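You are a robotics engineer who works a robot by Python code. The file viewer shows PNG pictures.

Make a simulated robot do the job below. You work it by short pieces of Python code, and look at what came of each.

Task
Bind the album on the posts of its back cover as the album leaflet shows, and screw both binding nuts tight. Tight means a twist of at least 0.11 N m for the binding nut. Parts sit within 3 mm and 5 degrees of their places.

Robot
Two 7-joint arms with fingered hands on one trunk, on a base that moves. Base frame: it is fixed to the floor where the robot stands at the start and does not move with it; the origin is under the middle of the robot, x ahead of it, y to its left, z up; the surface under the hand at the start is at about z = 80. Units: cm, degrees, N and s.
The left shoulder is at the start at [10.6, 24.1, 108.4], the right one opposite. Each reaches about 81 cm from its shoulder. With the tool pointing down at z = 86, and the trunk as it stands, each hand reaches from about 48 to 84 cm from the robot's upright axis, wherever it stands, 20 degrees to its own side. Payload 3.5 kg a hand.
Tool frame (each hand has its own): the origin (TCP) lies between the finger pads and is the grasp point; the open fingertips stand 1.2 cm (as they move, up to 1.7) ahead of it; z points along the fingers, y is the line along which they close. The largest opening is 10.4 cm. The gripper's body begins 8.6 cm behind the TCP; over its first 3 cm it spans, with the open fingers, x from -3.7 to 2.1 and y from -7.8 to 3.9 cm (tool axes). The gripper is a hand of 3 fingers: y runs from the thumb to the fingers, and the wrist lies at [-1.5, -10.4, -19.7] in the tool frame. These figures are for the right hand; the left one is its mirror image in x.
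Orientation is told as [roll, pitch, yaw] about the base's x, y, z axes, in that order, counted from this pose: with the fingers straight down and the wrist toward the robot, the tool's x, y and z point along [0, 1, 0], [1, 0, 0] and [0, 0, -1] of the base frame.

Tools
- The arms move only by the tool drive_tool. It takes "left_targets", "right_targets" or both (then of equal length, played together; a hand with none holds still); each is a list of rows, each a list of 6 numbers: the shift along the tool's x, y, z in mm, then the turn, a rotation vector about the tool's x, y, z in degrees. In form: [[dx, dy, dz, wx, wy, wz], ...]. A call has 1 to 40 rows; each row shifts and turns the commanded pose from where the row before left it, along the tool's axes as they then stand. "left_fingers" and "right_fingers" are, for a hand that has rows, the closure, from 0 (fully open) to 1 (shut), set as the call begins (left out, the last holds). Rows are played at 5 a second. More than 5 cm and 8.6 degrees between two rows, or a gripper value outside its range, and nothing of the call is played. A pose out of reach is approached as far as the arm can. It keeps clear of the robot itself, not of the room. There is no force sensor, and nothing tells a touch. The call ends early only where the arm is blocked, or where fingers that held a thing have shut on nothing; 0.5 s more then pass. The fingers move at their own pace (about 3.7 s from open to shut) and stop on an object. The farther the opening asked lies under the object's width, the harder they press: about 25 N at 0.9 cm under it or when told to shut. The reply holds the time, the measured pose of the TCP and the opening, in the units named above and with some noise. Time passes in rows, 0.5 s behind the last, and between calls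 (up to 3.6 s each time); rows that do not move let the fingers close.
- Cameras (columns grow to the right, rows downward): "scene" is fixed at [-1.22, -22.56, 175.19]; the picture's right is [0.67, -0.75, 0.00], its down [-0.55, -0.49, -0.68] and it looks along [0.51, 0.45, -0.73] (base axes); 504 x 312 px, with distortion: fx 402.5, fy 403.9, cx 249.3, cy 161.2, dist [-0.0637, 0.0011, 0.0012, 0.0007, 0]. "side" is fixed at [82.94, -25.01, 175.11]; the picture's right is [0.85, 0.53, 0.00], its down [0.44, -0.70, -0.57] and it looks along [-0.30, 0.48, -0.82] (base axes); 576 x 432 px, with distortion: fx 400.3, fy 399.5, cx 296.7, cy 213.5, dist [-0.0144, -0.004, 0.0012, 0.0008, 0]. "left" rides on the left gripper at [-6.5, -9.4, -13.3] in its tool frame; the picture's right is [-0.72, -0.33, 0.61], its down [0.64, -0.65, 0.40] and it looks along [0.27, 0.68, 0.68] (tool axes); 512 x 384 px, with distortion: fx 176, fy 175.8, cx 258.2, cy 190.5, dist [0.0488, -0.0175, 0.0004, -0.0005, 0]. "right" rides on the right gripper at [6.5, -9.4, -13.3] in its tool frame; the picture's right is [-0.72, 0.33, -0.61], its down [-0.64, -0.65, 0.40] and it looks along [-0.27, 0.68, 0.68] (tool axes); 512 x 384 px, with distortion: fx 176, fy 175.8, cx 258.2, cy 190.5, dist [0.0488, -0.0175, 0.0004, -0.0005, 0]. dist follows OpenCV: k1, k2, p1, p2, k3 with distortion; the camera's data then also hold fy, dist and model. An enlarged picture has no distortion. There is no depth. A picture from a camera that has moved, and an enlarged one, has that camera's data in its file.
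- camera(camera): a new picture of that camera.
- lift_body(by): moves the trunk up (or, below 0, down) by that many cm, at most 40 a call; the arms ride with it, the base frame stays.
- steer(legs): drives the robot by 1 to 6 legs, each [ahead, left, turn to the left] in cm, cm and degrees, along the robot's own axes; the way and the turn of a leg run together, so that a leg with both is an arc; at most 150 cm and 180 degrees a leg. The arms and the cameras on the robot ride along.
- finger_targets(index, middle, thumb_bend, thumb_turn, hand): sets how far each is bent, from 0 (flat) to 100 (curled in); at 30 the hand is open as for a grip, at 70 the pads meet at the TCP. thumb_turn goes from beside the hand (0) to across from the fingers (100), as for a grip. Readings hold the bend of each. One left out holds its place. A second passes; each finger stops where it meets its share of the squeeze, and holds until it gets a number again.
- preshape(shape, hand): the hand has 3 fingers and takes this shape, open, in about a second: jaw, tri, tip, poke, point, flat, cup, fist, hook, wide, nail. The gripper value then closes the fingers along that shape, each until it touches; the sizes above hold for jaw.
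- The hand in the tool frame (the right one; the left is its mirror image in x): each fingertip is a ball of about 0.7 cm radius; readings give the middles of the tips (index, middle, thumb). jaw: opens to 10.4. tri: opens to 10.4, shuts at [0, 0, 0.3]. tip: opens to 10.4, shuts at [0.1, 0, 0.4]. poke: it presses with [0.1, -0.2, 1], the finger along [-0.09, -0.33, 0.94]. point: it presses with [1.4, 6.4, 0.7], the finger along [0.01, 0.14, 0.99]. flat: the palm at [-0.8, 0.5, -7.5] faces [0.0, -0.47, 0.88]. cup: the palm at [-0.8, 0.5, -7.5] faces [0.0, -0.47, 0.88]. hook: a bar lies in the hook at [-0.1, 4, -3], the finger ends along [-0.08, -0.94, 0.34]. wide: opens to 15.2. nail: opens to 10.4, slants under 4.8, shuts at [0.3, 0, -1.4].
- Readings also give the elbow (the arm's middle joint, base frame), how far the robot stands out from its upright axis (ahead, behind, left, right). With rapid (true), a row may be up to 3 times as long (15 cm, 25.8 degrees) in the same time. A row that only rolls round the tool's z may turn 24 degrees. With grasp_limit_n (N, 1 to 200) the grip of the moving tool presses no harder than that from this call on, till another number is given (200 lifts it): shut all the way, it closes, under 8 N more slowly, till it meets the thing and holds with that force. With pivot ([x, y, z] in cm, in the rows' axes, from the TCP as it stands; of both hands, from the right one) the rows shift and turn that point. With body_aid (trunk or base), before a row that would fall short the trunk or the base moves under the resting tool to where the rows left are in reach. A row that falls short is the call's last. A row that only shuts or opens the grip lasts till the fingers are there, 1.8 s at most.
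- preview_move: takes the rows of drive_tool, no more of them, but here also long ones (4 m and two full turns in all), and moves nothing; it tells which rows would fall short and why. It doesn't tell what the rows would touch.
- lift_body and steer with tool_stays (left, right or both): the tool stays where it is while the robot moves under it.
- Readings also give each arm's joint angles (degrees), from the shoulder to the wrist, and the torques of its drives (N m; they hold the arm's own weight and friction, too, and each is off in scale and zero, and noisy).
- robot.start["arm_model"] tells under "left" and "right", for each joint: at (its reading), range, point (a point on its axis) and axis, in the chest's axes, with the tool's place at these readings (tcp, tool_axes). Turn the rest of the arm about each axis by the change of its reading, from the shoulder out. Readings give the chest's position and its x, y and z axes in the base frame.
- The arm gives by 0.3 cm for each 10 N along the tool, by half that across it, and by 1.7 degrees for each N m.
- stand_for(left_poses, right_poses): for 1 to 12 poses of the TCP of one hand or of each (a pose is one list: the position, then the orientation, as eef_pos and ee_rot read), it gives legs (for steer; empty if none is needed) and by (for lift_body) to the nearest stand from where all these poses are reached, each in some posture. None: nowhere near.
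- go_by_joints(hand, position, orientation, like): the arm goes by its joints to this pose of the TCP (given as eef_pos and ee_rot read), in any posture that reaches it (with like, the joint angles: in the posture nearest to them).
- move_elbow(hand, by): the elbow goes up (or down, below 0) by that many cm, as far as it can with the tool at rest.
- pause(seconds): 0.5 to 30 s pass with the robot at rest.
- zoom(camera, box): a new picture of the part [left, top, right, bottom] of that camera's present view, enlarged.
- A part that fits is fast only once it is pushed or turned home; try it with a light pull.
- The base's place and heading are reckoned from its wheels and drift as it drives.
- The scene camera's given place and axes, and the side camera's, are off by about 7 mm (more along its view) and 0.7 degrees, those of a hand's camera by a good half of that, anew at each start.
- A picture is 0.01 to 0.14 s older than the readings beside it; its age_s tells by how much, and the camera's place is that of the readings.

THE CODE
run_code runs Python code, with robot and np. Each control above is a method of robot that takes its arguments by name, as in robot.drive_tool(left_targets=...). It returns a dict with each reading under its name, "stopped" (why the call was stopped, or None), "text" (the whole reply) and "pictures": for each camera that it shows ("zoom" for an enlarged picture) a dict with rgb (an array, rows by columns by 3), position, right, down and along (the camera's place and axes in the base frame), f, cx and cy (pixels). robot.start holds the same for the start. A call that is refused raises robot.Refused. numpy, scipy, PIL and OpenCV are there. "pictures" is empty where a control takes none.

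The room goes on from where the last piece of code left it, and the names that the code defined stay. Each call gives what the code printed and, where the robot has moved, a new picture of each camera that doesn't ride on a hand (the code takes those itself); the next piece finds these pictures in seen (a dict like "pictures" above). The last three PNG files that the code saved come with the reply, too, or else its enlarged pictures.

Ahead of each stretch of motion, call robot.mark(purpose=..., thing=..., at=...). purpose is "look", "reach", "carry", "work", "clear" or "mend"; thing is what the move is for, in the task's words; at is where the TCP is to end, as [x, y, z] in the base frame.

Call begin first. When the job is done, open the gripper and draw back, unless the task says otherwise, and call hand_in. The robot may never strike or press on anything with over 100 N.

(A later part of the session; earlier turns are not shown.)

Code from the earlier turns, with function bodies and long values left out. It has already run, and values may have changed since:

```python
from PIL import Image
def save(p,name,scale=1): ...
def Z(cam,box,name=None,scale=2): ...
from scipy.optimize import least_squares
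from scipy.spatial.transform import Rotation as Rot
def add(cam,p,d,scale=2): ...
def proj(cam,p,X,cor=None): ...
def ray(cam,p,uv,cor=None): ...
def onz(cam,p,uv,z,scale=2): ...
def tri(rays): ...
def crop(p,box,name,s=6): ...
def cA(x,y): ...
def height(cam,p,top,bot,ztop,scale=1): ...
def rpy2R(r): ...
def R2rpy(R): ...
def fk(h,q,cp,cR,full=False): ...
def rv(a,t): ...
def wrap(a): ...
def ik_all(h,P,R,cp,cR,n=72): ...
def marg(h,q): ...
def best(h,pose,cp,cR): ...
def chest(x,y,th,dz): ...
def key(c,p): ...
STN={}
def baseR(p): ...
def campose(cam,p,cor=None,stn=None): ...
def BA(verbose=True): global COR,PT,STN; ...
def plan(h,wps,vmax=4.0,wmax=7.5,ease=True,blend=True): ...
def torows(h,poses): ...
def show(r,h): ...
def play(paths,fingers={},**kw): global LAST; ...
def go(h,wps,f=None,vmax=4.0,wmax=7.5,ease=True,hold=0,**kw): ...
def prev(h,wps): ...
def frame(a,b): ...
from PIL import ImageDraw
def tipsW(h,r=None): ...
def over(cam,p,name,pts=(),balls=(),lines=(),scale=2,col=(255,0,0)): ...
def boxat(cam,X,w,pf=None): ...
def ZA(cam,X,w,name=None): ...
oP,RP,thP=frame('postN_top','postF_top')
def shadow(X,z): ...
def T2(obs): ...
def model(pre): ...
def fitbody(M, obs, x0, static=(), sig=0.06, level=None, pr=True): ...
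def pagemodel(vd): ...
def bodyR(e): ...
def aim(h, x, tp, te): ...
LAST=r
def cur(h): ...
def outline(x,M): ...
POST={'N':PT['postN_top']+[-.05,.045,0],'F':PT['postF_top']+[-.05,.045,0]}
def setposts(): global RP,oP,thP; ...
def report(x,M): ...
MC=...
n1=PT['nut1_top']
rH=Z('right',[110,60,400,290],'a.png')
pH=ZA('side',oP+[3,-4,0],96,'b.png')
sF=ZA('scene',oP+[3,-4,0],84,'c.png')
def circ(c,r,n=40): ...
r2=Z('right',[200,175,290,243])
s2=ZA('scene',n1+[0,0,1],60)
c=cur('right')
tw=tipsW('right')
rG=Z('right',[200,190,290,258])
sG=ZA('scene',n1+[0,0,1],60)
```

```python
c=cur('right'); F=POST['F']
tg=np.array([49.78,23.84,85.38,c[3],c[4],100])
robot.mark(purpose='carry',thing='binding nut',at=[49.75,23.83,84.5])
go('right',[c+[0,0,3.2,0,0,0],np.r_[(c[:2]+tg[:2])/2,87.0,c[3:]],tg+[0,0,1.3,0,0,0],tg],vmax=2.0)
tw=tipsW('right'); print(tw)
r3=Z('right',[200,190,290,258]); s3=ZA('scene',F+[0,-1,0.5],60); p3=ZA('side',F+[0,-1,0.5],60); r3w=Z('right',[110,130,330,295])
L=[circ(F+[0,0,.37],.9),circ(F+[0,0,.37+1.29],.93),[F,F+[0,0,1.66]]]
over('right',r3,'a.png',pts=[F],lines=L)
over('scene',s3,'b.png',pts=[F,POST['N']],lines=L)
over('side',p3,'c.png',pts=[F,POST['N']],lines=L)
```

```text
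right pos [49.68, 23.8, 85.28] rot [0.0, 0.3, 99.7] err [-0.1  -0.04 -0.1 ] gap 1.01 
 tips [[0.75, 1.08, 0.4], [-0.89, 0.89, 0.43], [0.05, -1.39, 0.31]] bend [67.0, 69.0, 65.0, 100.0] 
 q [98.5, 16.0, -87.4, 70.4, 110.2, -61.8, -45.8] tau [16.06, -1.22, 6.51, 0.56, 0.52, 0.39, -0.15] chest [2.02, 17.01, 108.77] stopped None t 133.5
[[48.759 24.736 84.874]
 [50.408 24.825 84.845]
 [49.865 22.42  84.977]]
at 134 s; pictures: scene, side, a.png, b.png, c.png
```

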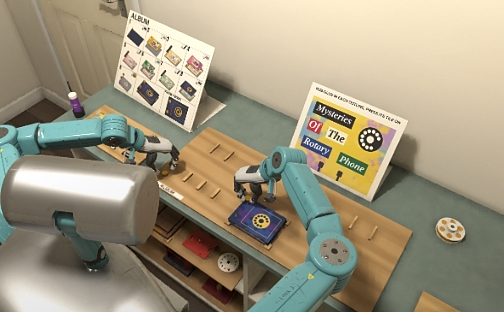

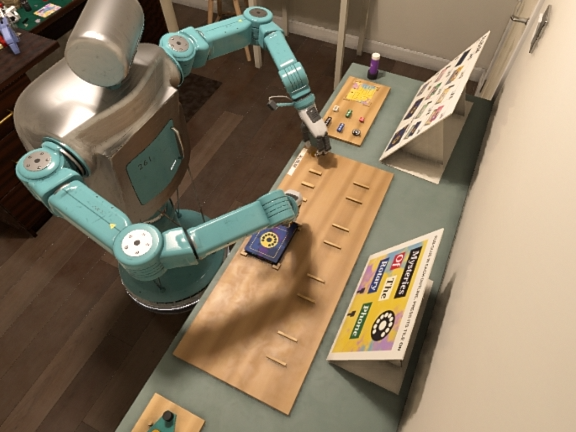

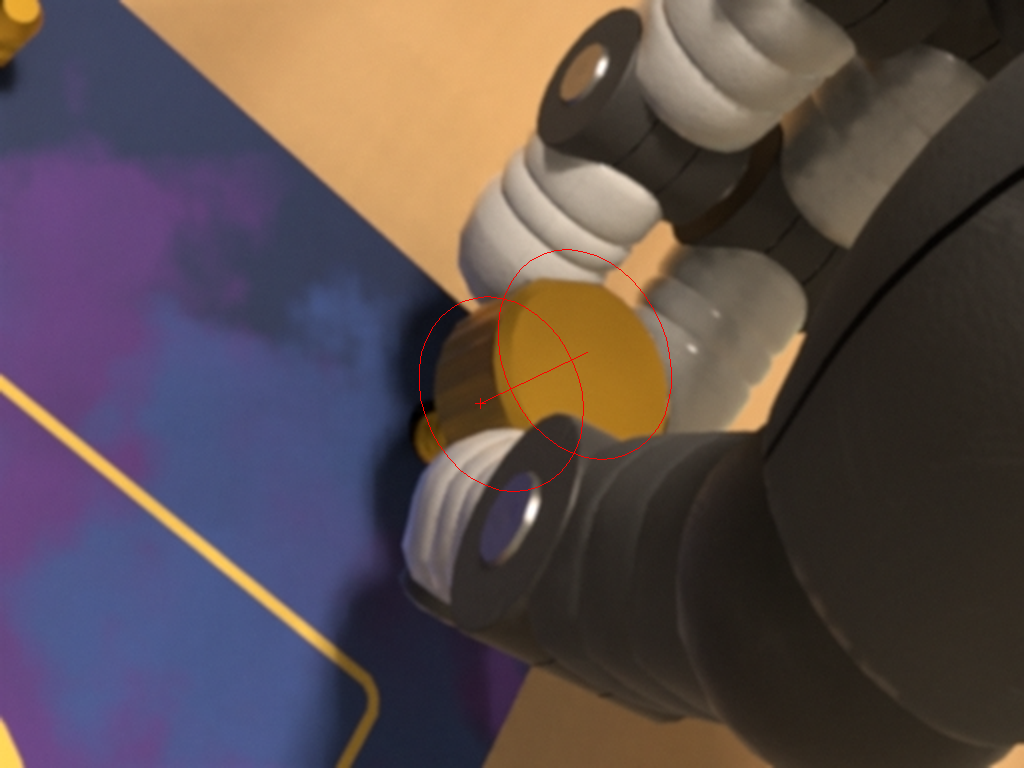

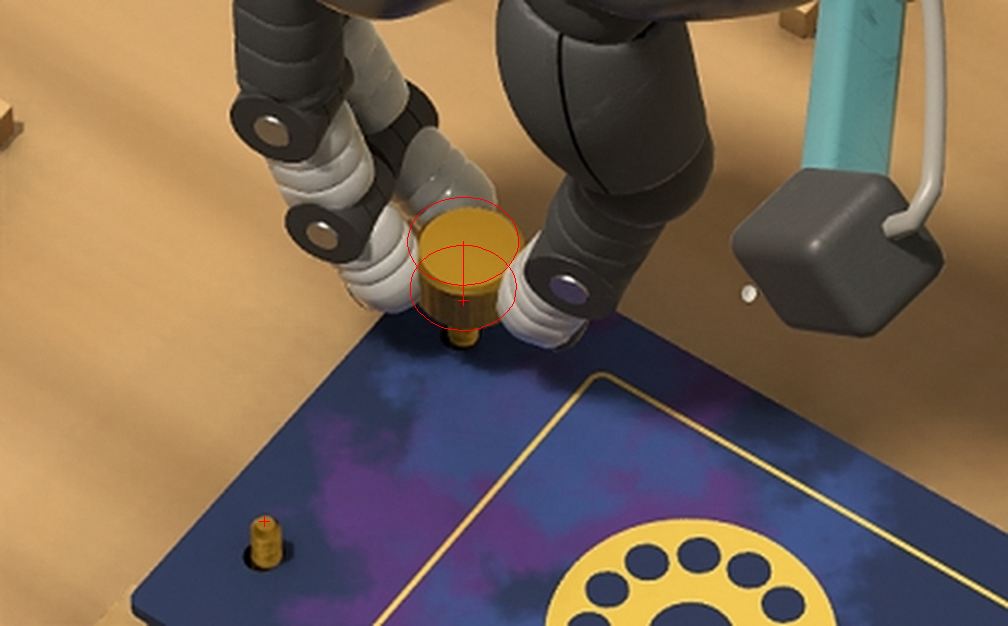

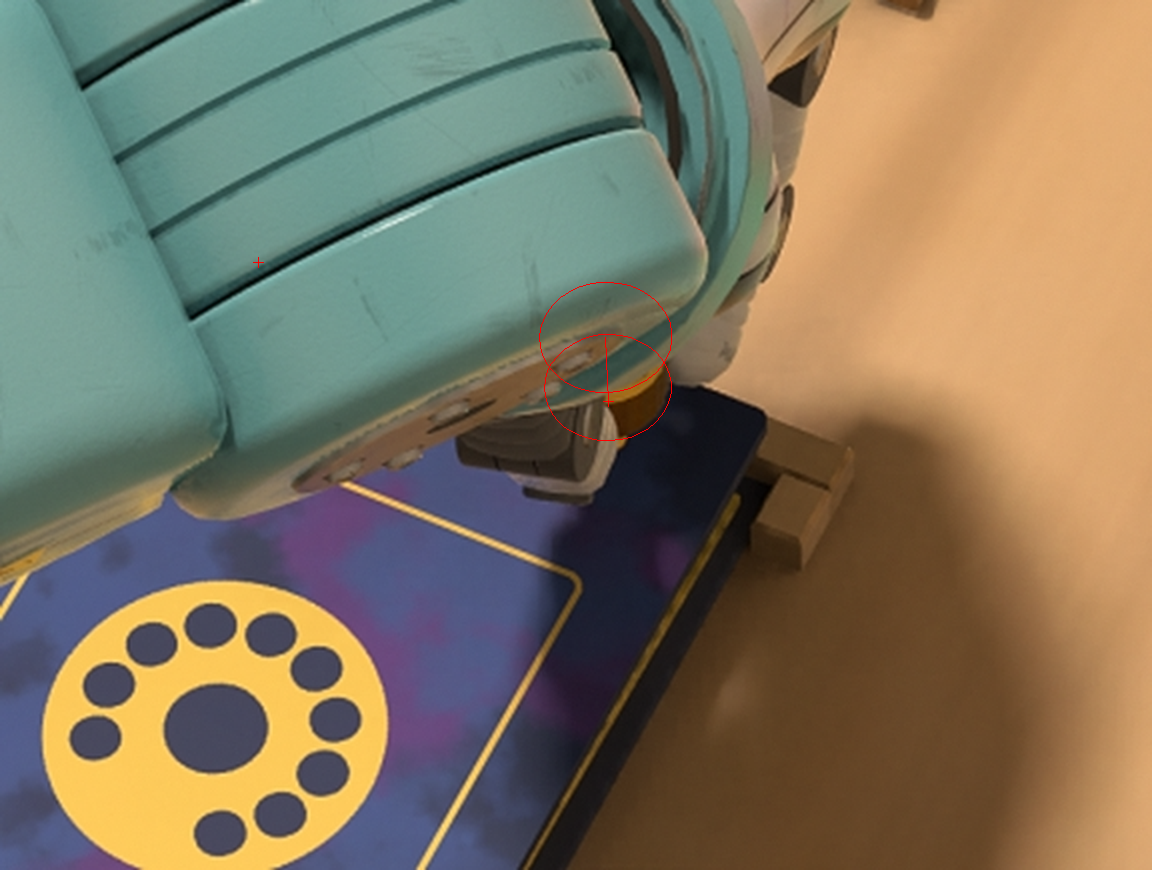

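```python
save(r3w,'a.png',2)
crop(s3,[370,170,570,370],'b.png',4)
crop(sG,[391,270,591,470],'c.png',4)
```

```text
at 134 s; pictures: a.png, b.png, c.png
```

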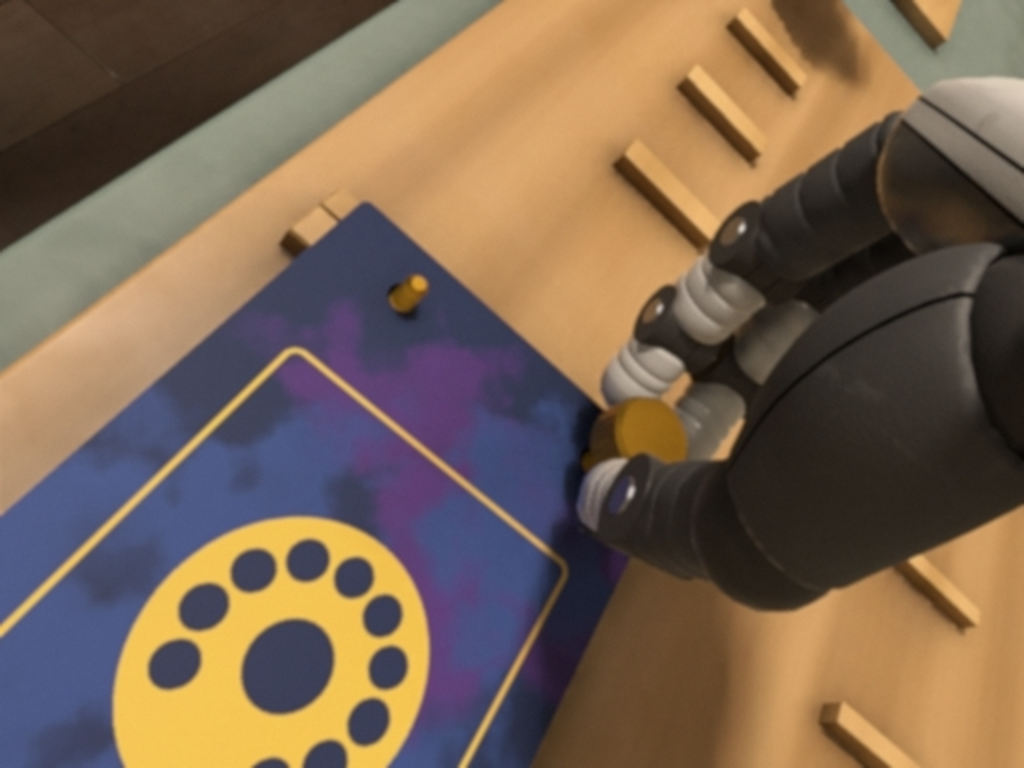

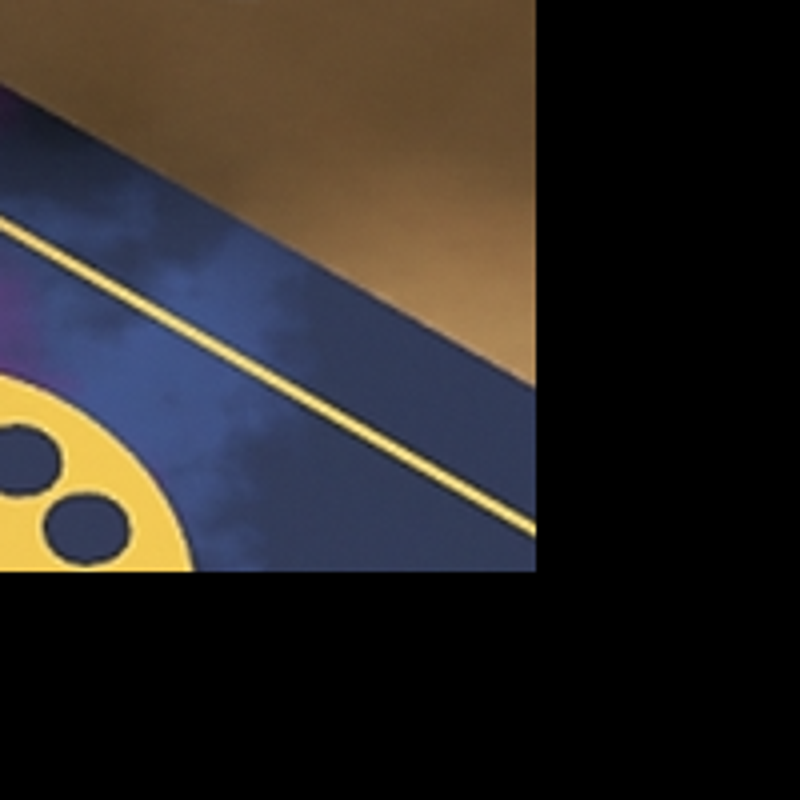

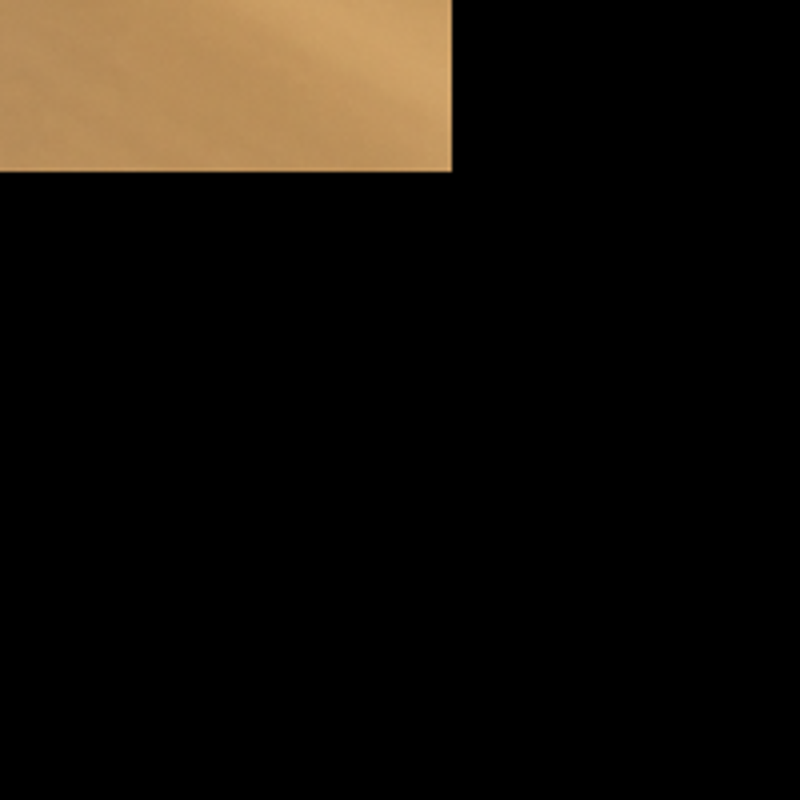

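```python
def pair(items,name,s=6):
    ims=[]
    for p,box in items:
        im=Image.fromarray(p['rgb']).crop([int(b) for b in box]); ims.append(im.resize((im.width*s,im.height*s),Image.BICUBIC))
    W=sum(i.width for i in ims); H=max(i.height for i in ims); o=Image.new('RGB',(W,H)); x=0
    for i in ims: o.paste(i,(x,0)); x+=i.width
    o.save(name)
pair([(s2,[196,140,296,240]),(s3,[185,90,285,190])],'a.png',6)
pair([(rG,[200,115,350,265]),(r3,[200,115,350,265])],'b.png',4)
```

```text
at 134 s; pictures: a.png, b.png
```

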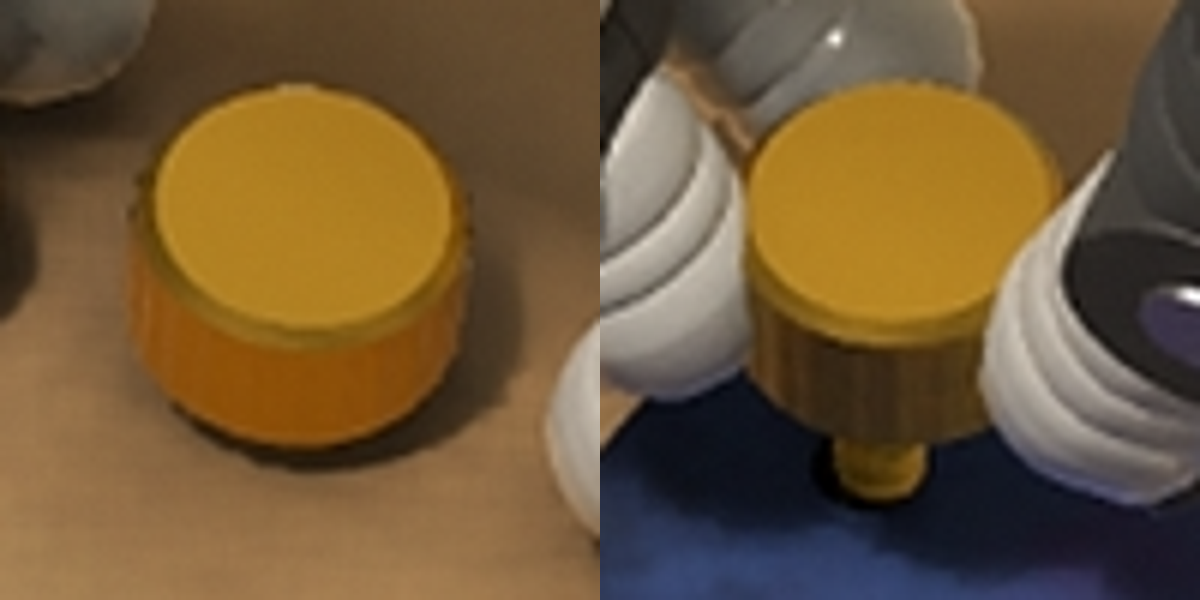

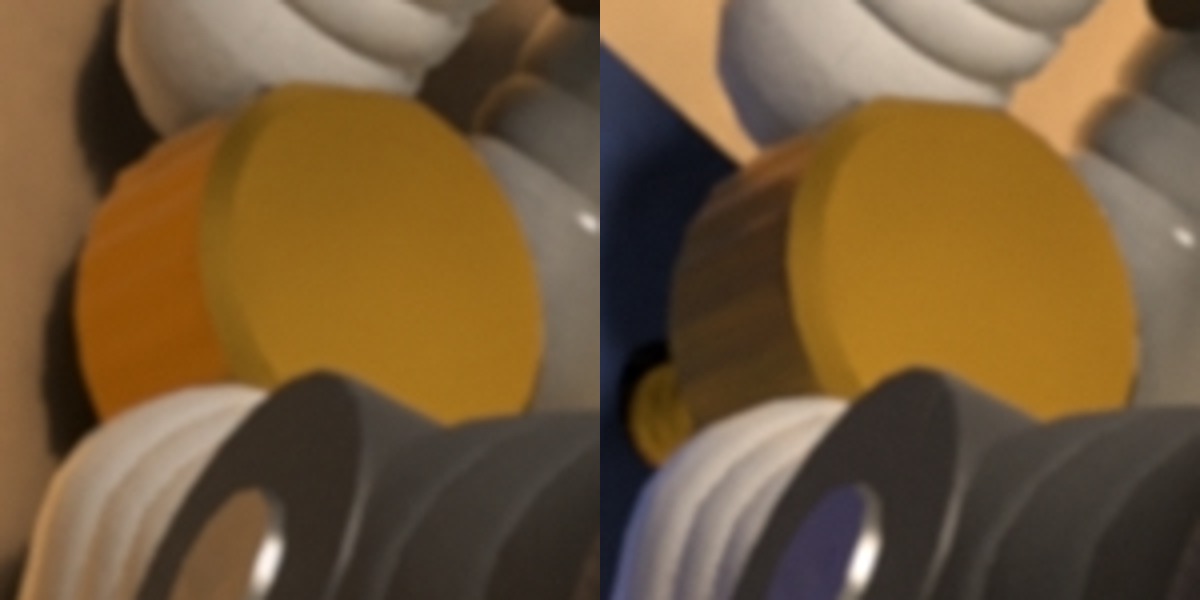

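```python
from scipy.ndimage import map_coordinates, gaussian_filter
def ring(c,tilt,r,t,dz=0):
    R_=Rot.from_euler('xy',tilt,degrees=True).as_matrix()
    return np.array(c)+(np.c_[r*np.cos(t),r*np.sin(t),dz+0*t])@R_.T
def edgepts(cam,p,c,r,tilt=(0,0),rng=.16,dz=0,n=48,sign=-1,ang=None,pose=None):
    g=gaussian_filter(p['rgb'].astype(float)@[.4,.6,-.5],.6)
    t=np.linspace(0,2*np.pi,n,endpoint=False) if ang is None else np.radians(ang)
    rs=np.linspace(r-rng,r+rng,41); U=np.array([proj(cam,p,ring(c,tilt,q,t,dz)) for q in rs])
    V=map_coordinates(g,[U[...,1]-.5,U[...,0]-.5],order=3); D=np.gradient(V,axis=0); D=np.abs(D) if sign==0 else sign*D
    k=D.argmax(0); ok=(k>1)&(k<39); return U[k,np.arange(len(t))][ok],D.max(0)[ok]
def fitring(obs,c0,r0,fixz=None,fixr=None):
    def res(x):
        R_=Rot.from_euler('xy',x[3:5],degrees=True).as_matrix(); n=R_[:,2]; out=[]
        for cam,p,U in obs:
            for u in U:
                o,d=ray(cam,p,u); X=o+d*((x[:3]-o)@n)/(d@n); out.append((np.linalg.norm(X-x[:3])-x[5])/.01)
        if fixz is not None: out.append((x[2]-fixz)/.001)
        if fixr is not None: out.append((x[5]-fixr)/.001)
        return np.array(out)
    s=least_squares(res,np.r_[c0,0,0,r0],loss='soft_l1'); return s.x,np.sqrt(np.diag(np.linalg.pinv(s.jac.T@s.jac))),np.median(np.abs(s.fun))
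def dots(p,box,Us,s=6):
    im=Image.fromarray(p['rgb']).crop(box); im=im.resize((im.width*s,im.height*s),Image.BICUBIC); d=ImageDraw.Draw(im)
    for u in Us: a=(u-box[:2])*s; d.ellipse([a[0]-2,a[1]-2,a[0]+2,a[1]+2],fill=(255,0,0))
    return im
def hcat(ims,name):
    o=Image.new('RGB',(sum(i.width for i in ims),max(i.height for i in ims))); x=0
    for i in ims: o.paste(i,(x,0)); x+=i.width
    o.save(name)
U0,_=edgepts('scene',s2,n1+[.02,0,0],.84,rng=.08); print(fitring([('scene',s2,U0)],n1,.84,fixz=n1[2]))
c3=onz('scene',s3,(470,247),85.29); print(c3)
U3,_=edgepts('scene',s3,c3,.82,rng=.08); print(fitring([('scene',s3,U3)],c3,.84,fixz=85.29))
hcat([dots(s2,[196,140,296,240],U0),dots(s3,[185,90,285,190],U3)],'a.png')
```

```text
(array([56.407, 16.794, 81.983,  0.242, -0.057,  0.848]), array([0.002, 0.002, 0.001, 0.403, 0.405, 0.003]), np.float64(0.17435091968796002))
[49.672 23.702 85.29 ]
(array([49.668, 23.708, 85.29 , -1.953, -0.882,  0.847]), array([0.003, 0.003, 0.001, 0.42 , 0.548, 0.004]), np.float64(0.4868934807831904))
at 134 s; pictures: a.png
```

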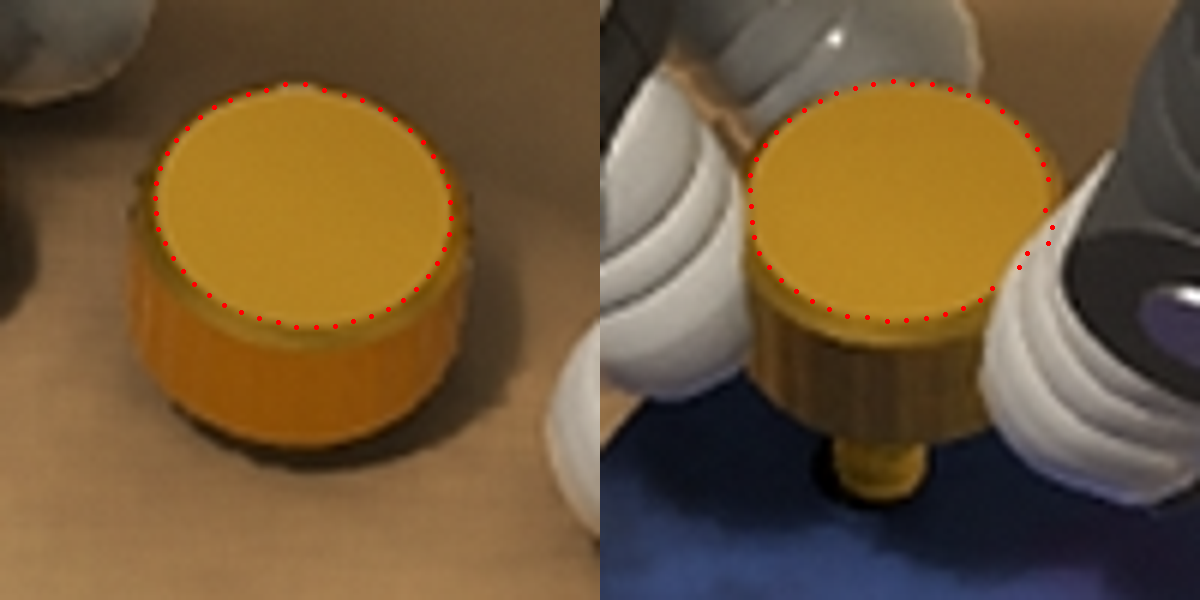

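```python
print(r3['position'],r3w['position'],r3['along'],r3w['along'],r3['f'],r3['cx'],r3['cy'],r3w['f'],r3w['cx'],r3w['cy'])
print(MC)
OB=[('scene',sF,dict(fNL=(276,468),fFL=(451,267),fFR=(758,443),d1=(511,516),d10=(590,460.5),dial=(517,455))),('side',p3,dict(fFL=(578,583),d1=(96,737),d10=(220,833),dial=(216,728.5))),('side',pH,dict(fNL=(373,291),d1=(356,465))),
('right',r3w,dict(fNL=(294,350),fFL=(565,570),d1=(174.5,664),dial=(288,666)))]
PT['pN']=POST['N']; PT['pF']=POST['F']
xc=fitbody(MC,OB,np.r_[oP-[0,0,.9],0,0,6],static=[('right',r3w,dict(pN=(418.5,283)))],sig=.15); report(xc,MC)
```

```text
[44.92 13.39 98.61] [44.92 13.39 98.61] [ 0.15   0.716 -0.682] [ 0.15   0.716 -0.682] 999.5 330.1 2.9 414.6 342.0 141.7
{'fNL': array([-3.536, -2.412,  0.   ]), 'fFL': array([ 3.572, -2.454,  0.   ]), 'fNR': array([ -3.53 , -11.057,   0.   ]), 'fFR': array([  3.523, -11.093,   0.   ]), 'd1': array([-1.464, -7.57 ,  0.   ]), 'd10': array([ 0.811, -8.196,  0.   ]), 'dial': array([-0.005, -6.737,  0.   ]), 'hN': array([-2.797,  0.   ,  0.   ]), 'hF': array([2.797, 0.   , 0.   ])}
body [46.741 23.568 82.744 -0.93   1.133  6.879] sd [0.009 0.006 0.02  0.158 0.207 0.08 ] 
stn [-0.14   0.054 -0.043 -0.01   0.042 -0.036] res [ -3.2  -1.3   0.4   0.7  -0.3  -2.7  -1.4  -2.9  -2.5  -0.8  -1.7  -1.9   3.5   2.1  -0.7  -6.   -0.1  -5.6   0.2  -4.5   0.1  -4.6 -10.5  37.5   0.8  -1.6
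  -1.8   1.4  -0.   -0.1   0.9   0.4  -0.3  -0.1  -0.9   0.4  -0.3  -0.1   0.6  -0.5]
N hole-post [-0.096  0.053 -0.93 ]
F hole-post [-0.113  0.083 -1.041]
at 134 s; pictures: none, as the robot has not moved
```

```python
OB[2]=('side',pH,dict(fNL=(373,291)))
xc=fitbody(MC,OB,np.r_[oP-[0,0,.9],0,0,6],static=[('right',r3w,dict(pN=(418.5,283)))],sig=.15); report(xc,MC)
STN[key('right',r3w)]=xc[6:]
print(key('right',r3w),key('right',r3))
U4,w=edgepts('right',r3,c3+[0,0,0],.847,rng=.1,sign=0)
over('right',r3,'b.png',pts=[F,c3],lines=[circ(c3,.847)])
hcat([dots(r3,[200,115,350,265],U4,5)],'a.png')
print(T2([('scene',s3,(470,247)),('right',r3,(588,377))]))
```

```text
body [46.733 23.535 82.799 -0.068  0.351  7.072] sd [0.009 0.006 0.02  0.163 0.212 0.081] 
stn [-0.141 -0.005  0.021 -0.001  0.02   0.006] res [-1.5  0.9  1.2 -0.8  1.1 -1.   0.5  0.1 -0.8  1.3 -0.1  0.1  2.3  0.2 -0.8  0.6  0.1 -0.4 -0.2  0.2 -1.1 -2.  -0.3  0.  -0.8 -0.1 -0.1  0.2  0.4  0.1  0.6
 -0.3 -0.9 -0.   0.1 -0.   0.3  0.1]
N hole-post [-0.103  0.011 -0.914]
F hole-post [-0.122  0.06  -0.948]
('right', np.float64(44.92), np.float64(13.39), np.float64(98.61)) ('right', np.float64(44.92), np.float64(13.39), np.float64(98.61))
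(array([49.62 , 23.654, 85.388]), [0.004, 0.004])
at 134 s; pictures: b.png, a.png
```

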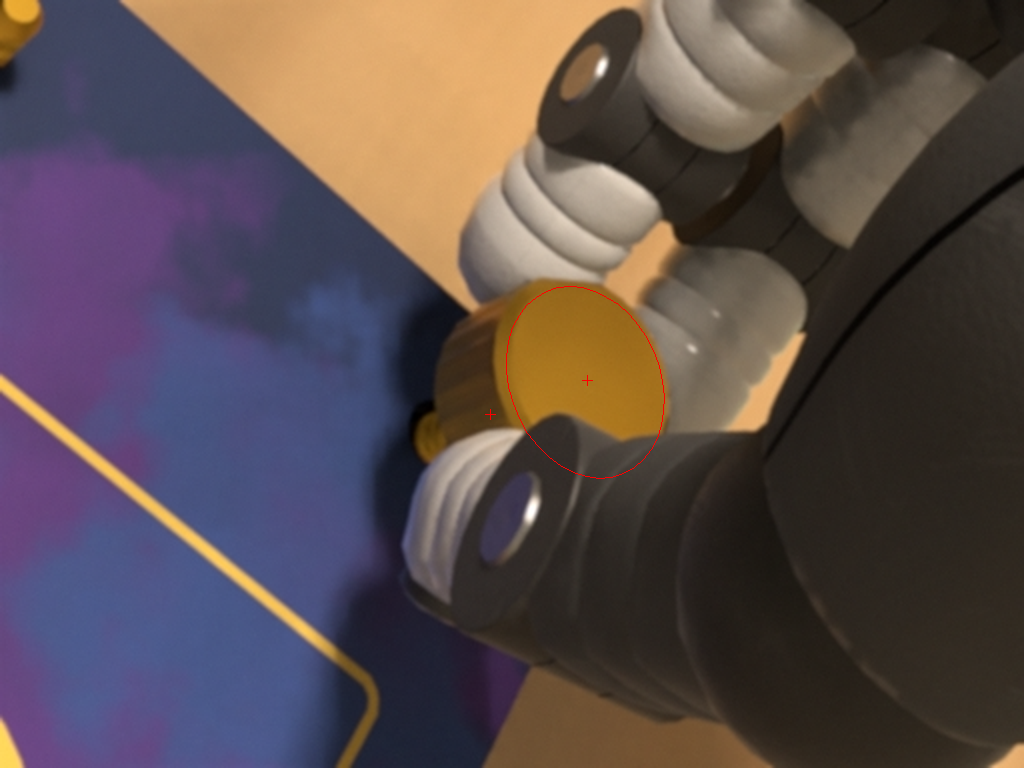

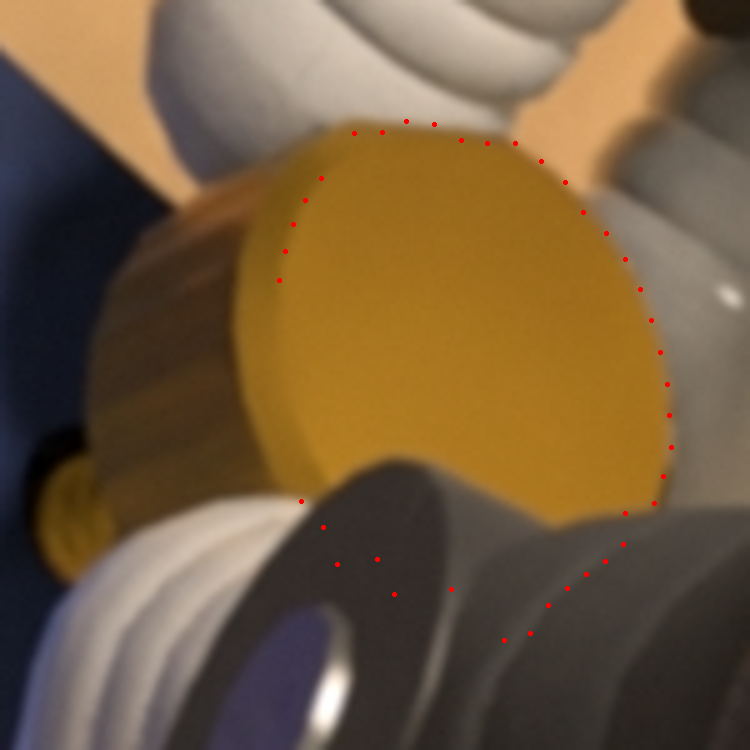

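```python
for n,v in MC.items(): PT['K_'+n]=xc[:3]+bodyR(xc[3:6])@v
c=cur('right')
play({'right':[c+[-.03,.17,-.1,0,0,0],c+[-.03,.17,-.35,0,0,0],c+[-.03,.17,-.65,0,0,0]]})
def nutscene(p,z,c0,name=None):
    c=np.array([c0[0],c0[1],z])
    for rng in (.2,.12,.08):
        U,_=edgepts('scene',p,c,.847,rng=rng); x_,sd,m=fitring([('scene',p,U)],c,.847,fixz=z,fixr=.847); c=x_[:3]
    u=proj('scene',p,c).astype(int); print('nut',x_,m,'uv',proj('scene',p,c)*2)
    if name: hcat([dots(p,[u[0]-70,u[1]-50,u[0]+70,u[1]+70],U)],name)
    return x_
r3=Z('right',[200,190,290,258],'b.png'); s3=ZA('scene',F+[0,-1,0.5],60); r3w=Z('right',[110,130,330,295],'c.png')
xn=nutscene(s3,LAST['right_eef_pos'][2]+.05,F,'a.png')
```

```text
right pos [49.62, 23.93, 84.74] rot [0.0, 0.2, 99.7] err [-0.13 -0.08  0.01] gap 0.77 
 tips [[0.88, 1.06, 0.35], [-0.92, 1.04, 0.45], [-0.07, -1.41, 0.34]] bend [67.0, 67.0, 66.0, 100.0] 
 q [97.8, 15.6, -87.5, 70.0, 109.8, -61.3, -46.1] tau [16.2, -0.4, 6.14, 0.87, 0.43, 0.52, -0.11] chest [2.02, 17.01, 108.77] stopped None t 134.6
nut [49.561 23.805 84.79   5.341 -3.332  0.847] 1.2312349497013042 uv [461.072 265.742]
at 135 s; pictures: scene, side, b.png, c.png, a.png
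```

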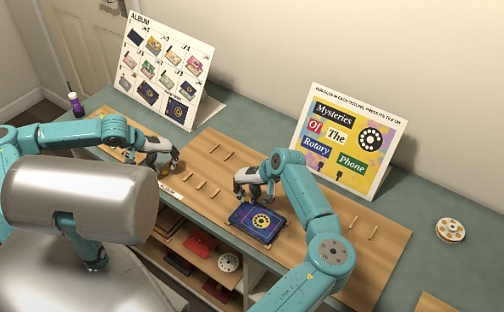

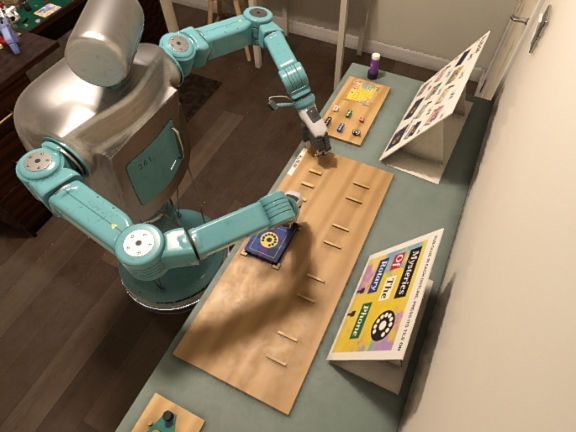

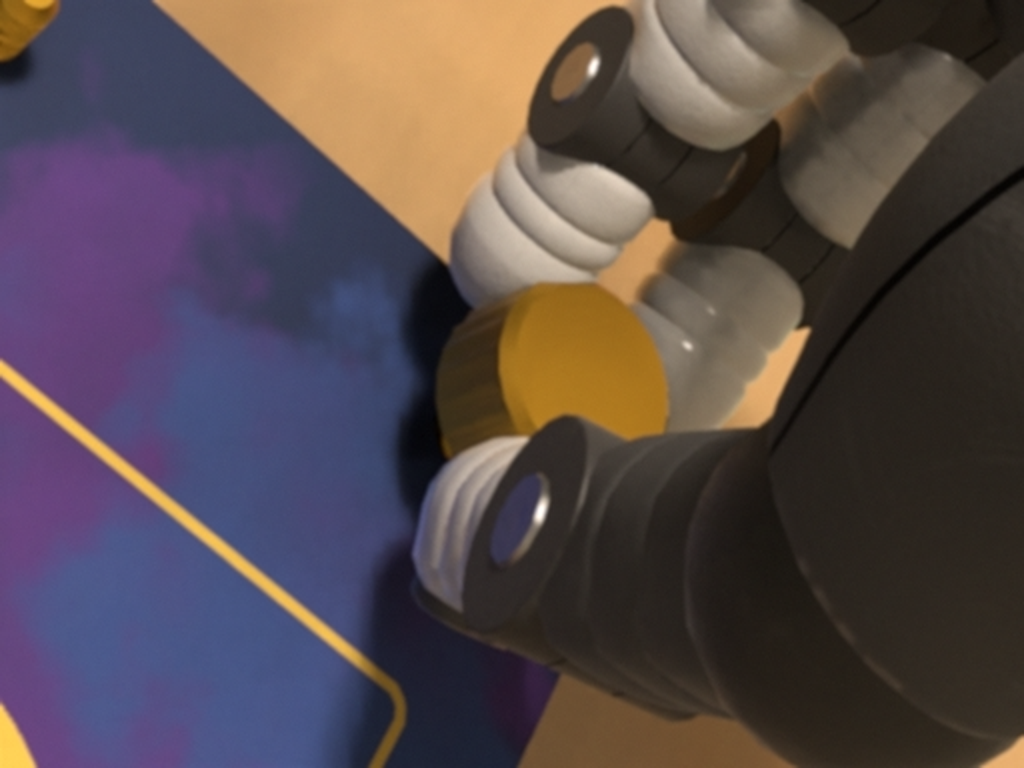

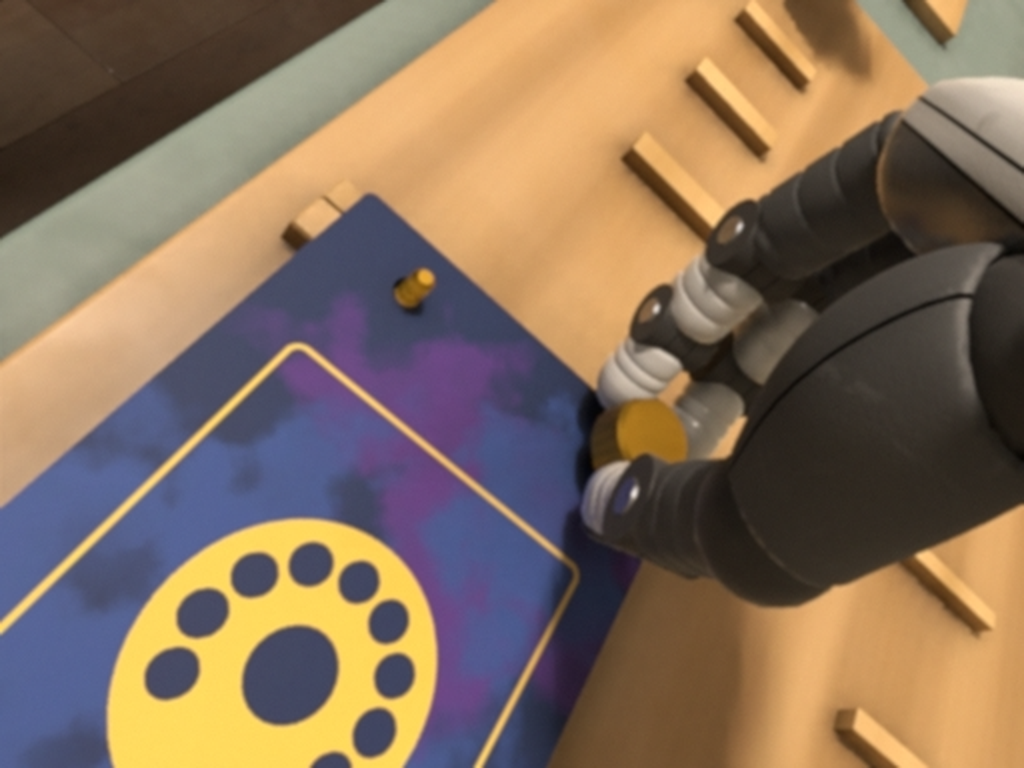

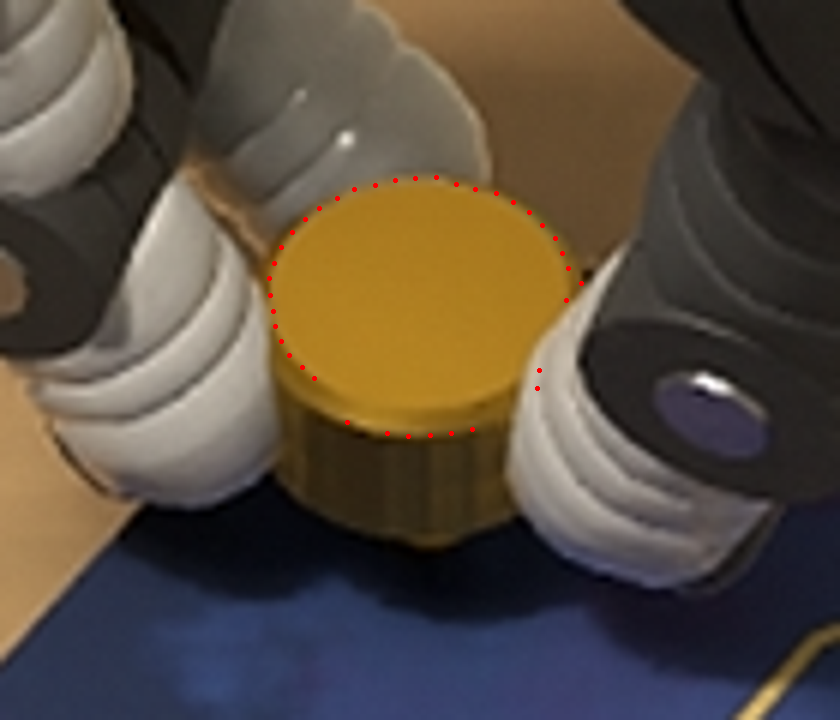

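```python
c=cur('right'); r3o,r3wo,s3o=r3,r3w,s3
play({'right':[c+[0,0,-.18,0,0,0],c+[0,0,-.35,0,0,0]]})
r3=Z('right',[200,190,290,258],'b.png'); s3=ZA('scene',F+[0,-1,0.5],60); r3w=Z('right',[110,130,330,295],'c.png')
pair([(s3o,[175,85,285,205]),(s3,[175,85,285,205])],'a.png',6)
```

```text
right pos [49.61, 23.77, 84.41] rot [0.0, 0.2, 99.7] err [-0.14 -0.24  0.03] gap 0.82 
 tips [[0.88, 1.06, 0.35], [-0.94, 0.89, 0.48], [-0.07, -1.41, 0.34]] bend [67.0, 68.0, 65.0, 100.0] 
 q [98.1, 15.6, -88.8, 69.8, 110.8, -60.3, -46.7] tau [15.86, -0.58, 6.37, 1.03, 0.54, 0.55, -0.12] chest [2.03, 17.0, 108.78] stopped None t 135.4
at 135 s; pictures: scene, side, b.png, c.png, a.png
```

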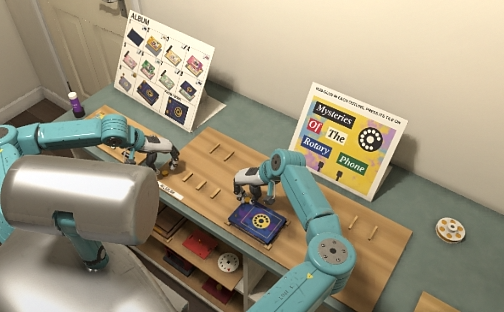

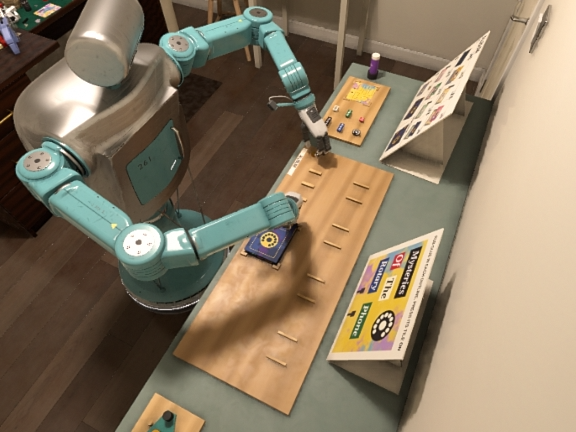

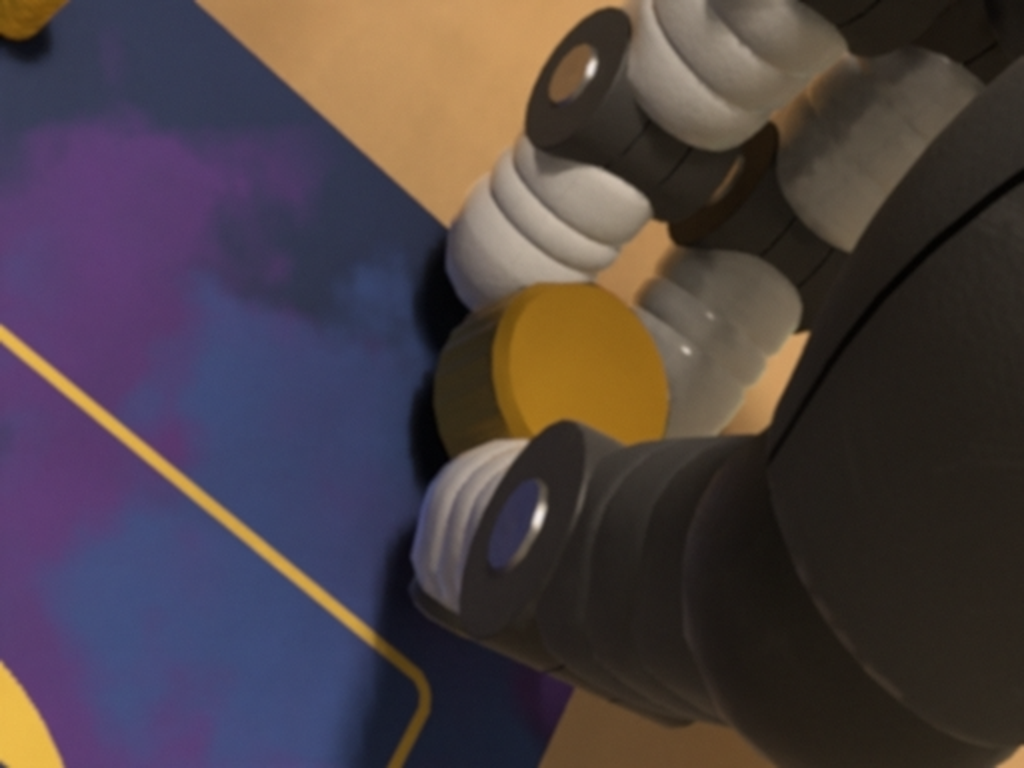

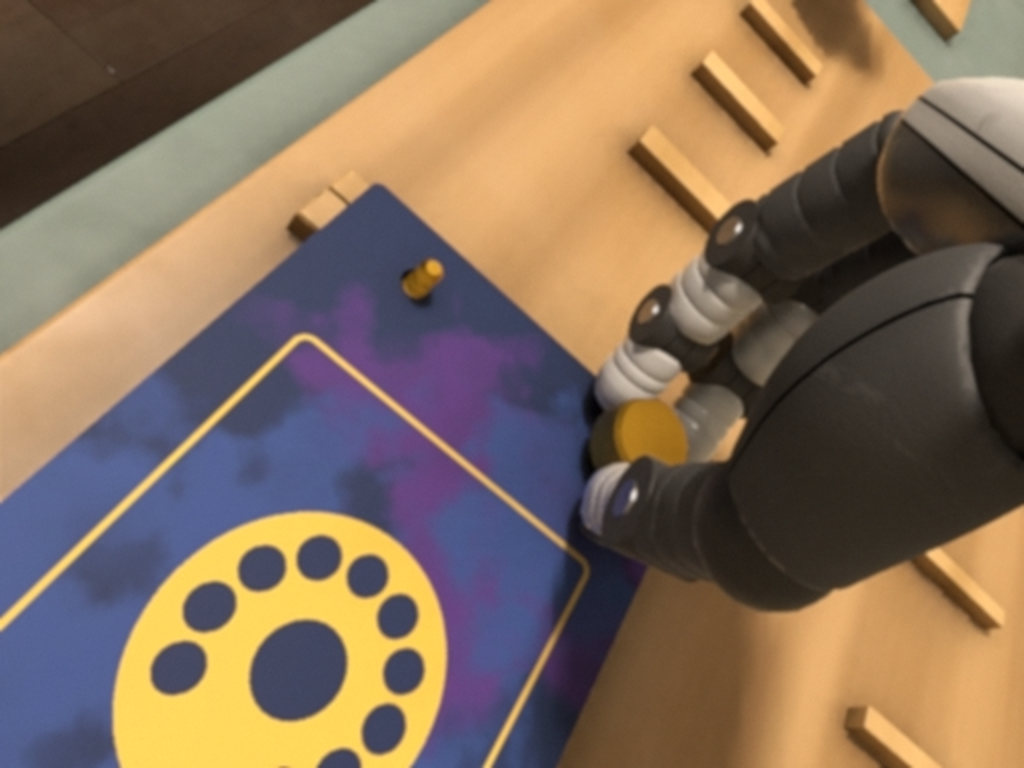

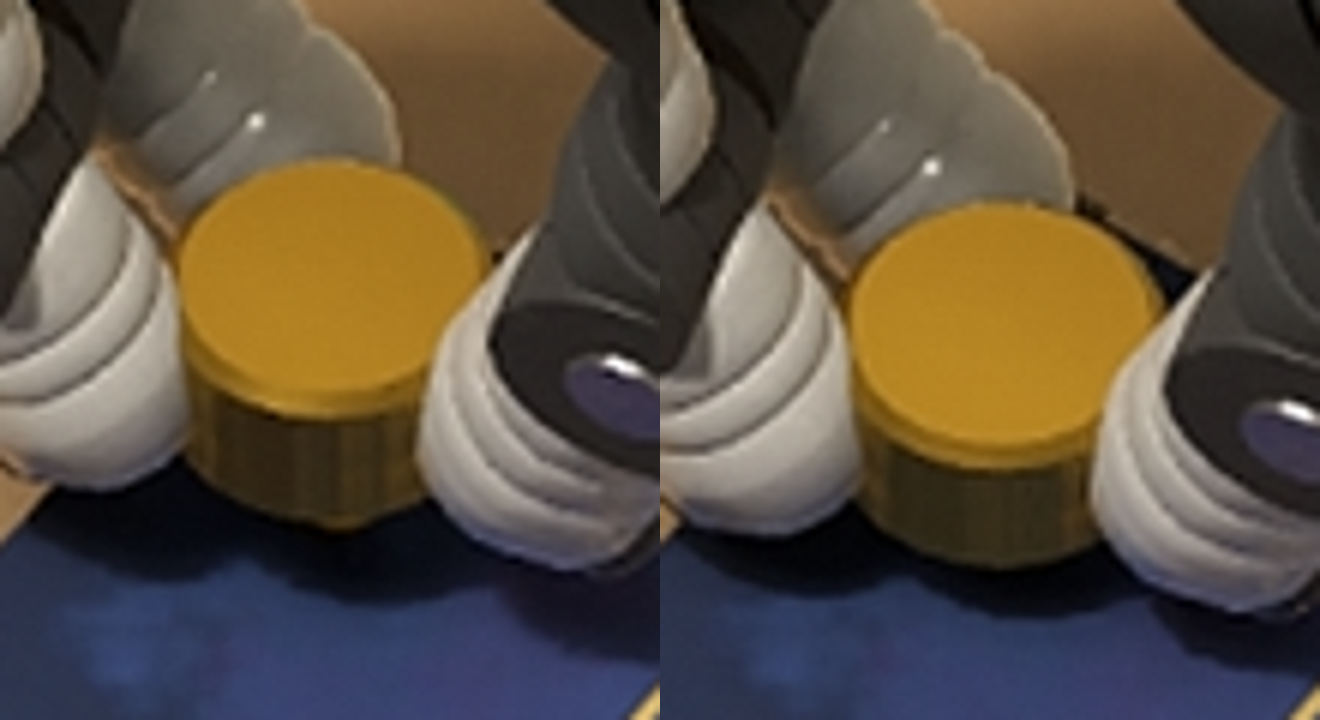

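```python
c=cur('right'); r3o,r3wo,s3o=r3,r3w,s3
robot.mark(purpose='work',thing='binding nut',at=[49.7,23.85,84.2])
go('right',[[49.75,23.98,c[2]-.12,0,0,88],[49.75,23.92,c[2]-.2,0,0,-65]],wmax=8.2)
r3=Z('right',[200,190,290,258],'b.png'); s3=ZA('scene',F+[0,-1,0.5],60,'a.png'); p3=ZA('side',F+[-1,-1,0.5],72,'c.png')
```

```text
right pos [49.63, 23.87, 84.14] rot [-0.1, 0.1, -65.1] err [-0.12 -0.05 -0.04] gap 1.0 
 tips [[0.82, 0.96, 0.36], [-0.94, 0.89, 0.48], [-0.04, -1.4, 0.26]] bend [68.0, 69.0, 64.0, 100.0] 
 q [100.4, -14.6, -94.7, 53.5, 64.5, -112.6, 135.5] tau [14.82, -1.44, 4.15, -0.1, -0.41, -0.32, -0.06] chest [2.0, 17.01, 108.82] stopped None t 140.2
at 140 s; pictures: scene, side, b.png, a.png, c.png
```

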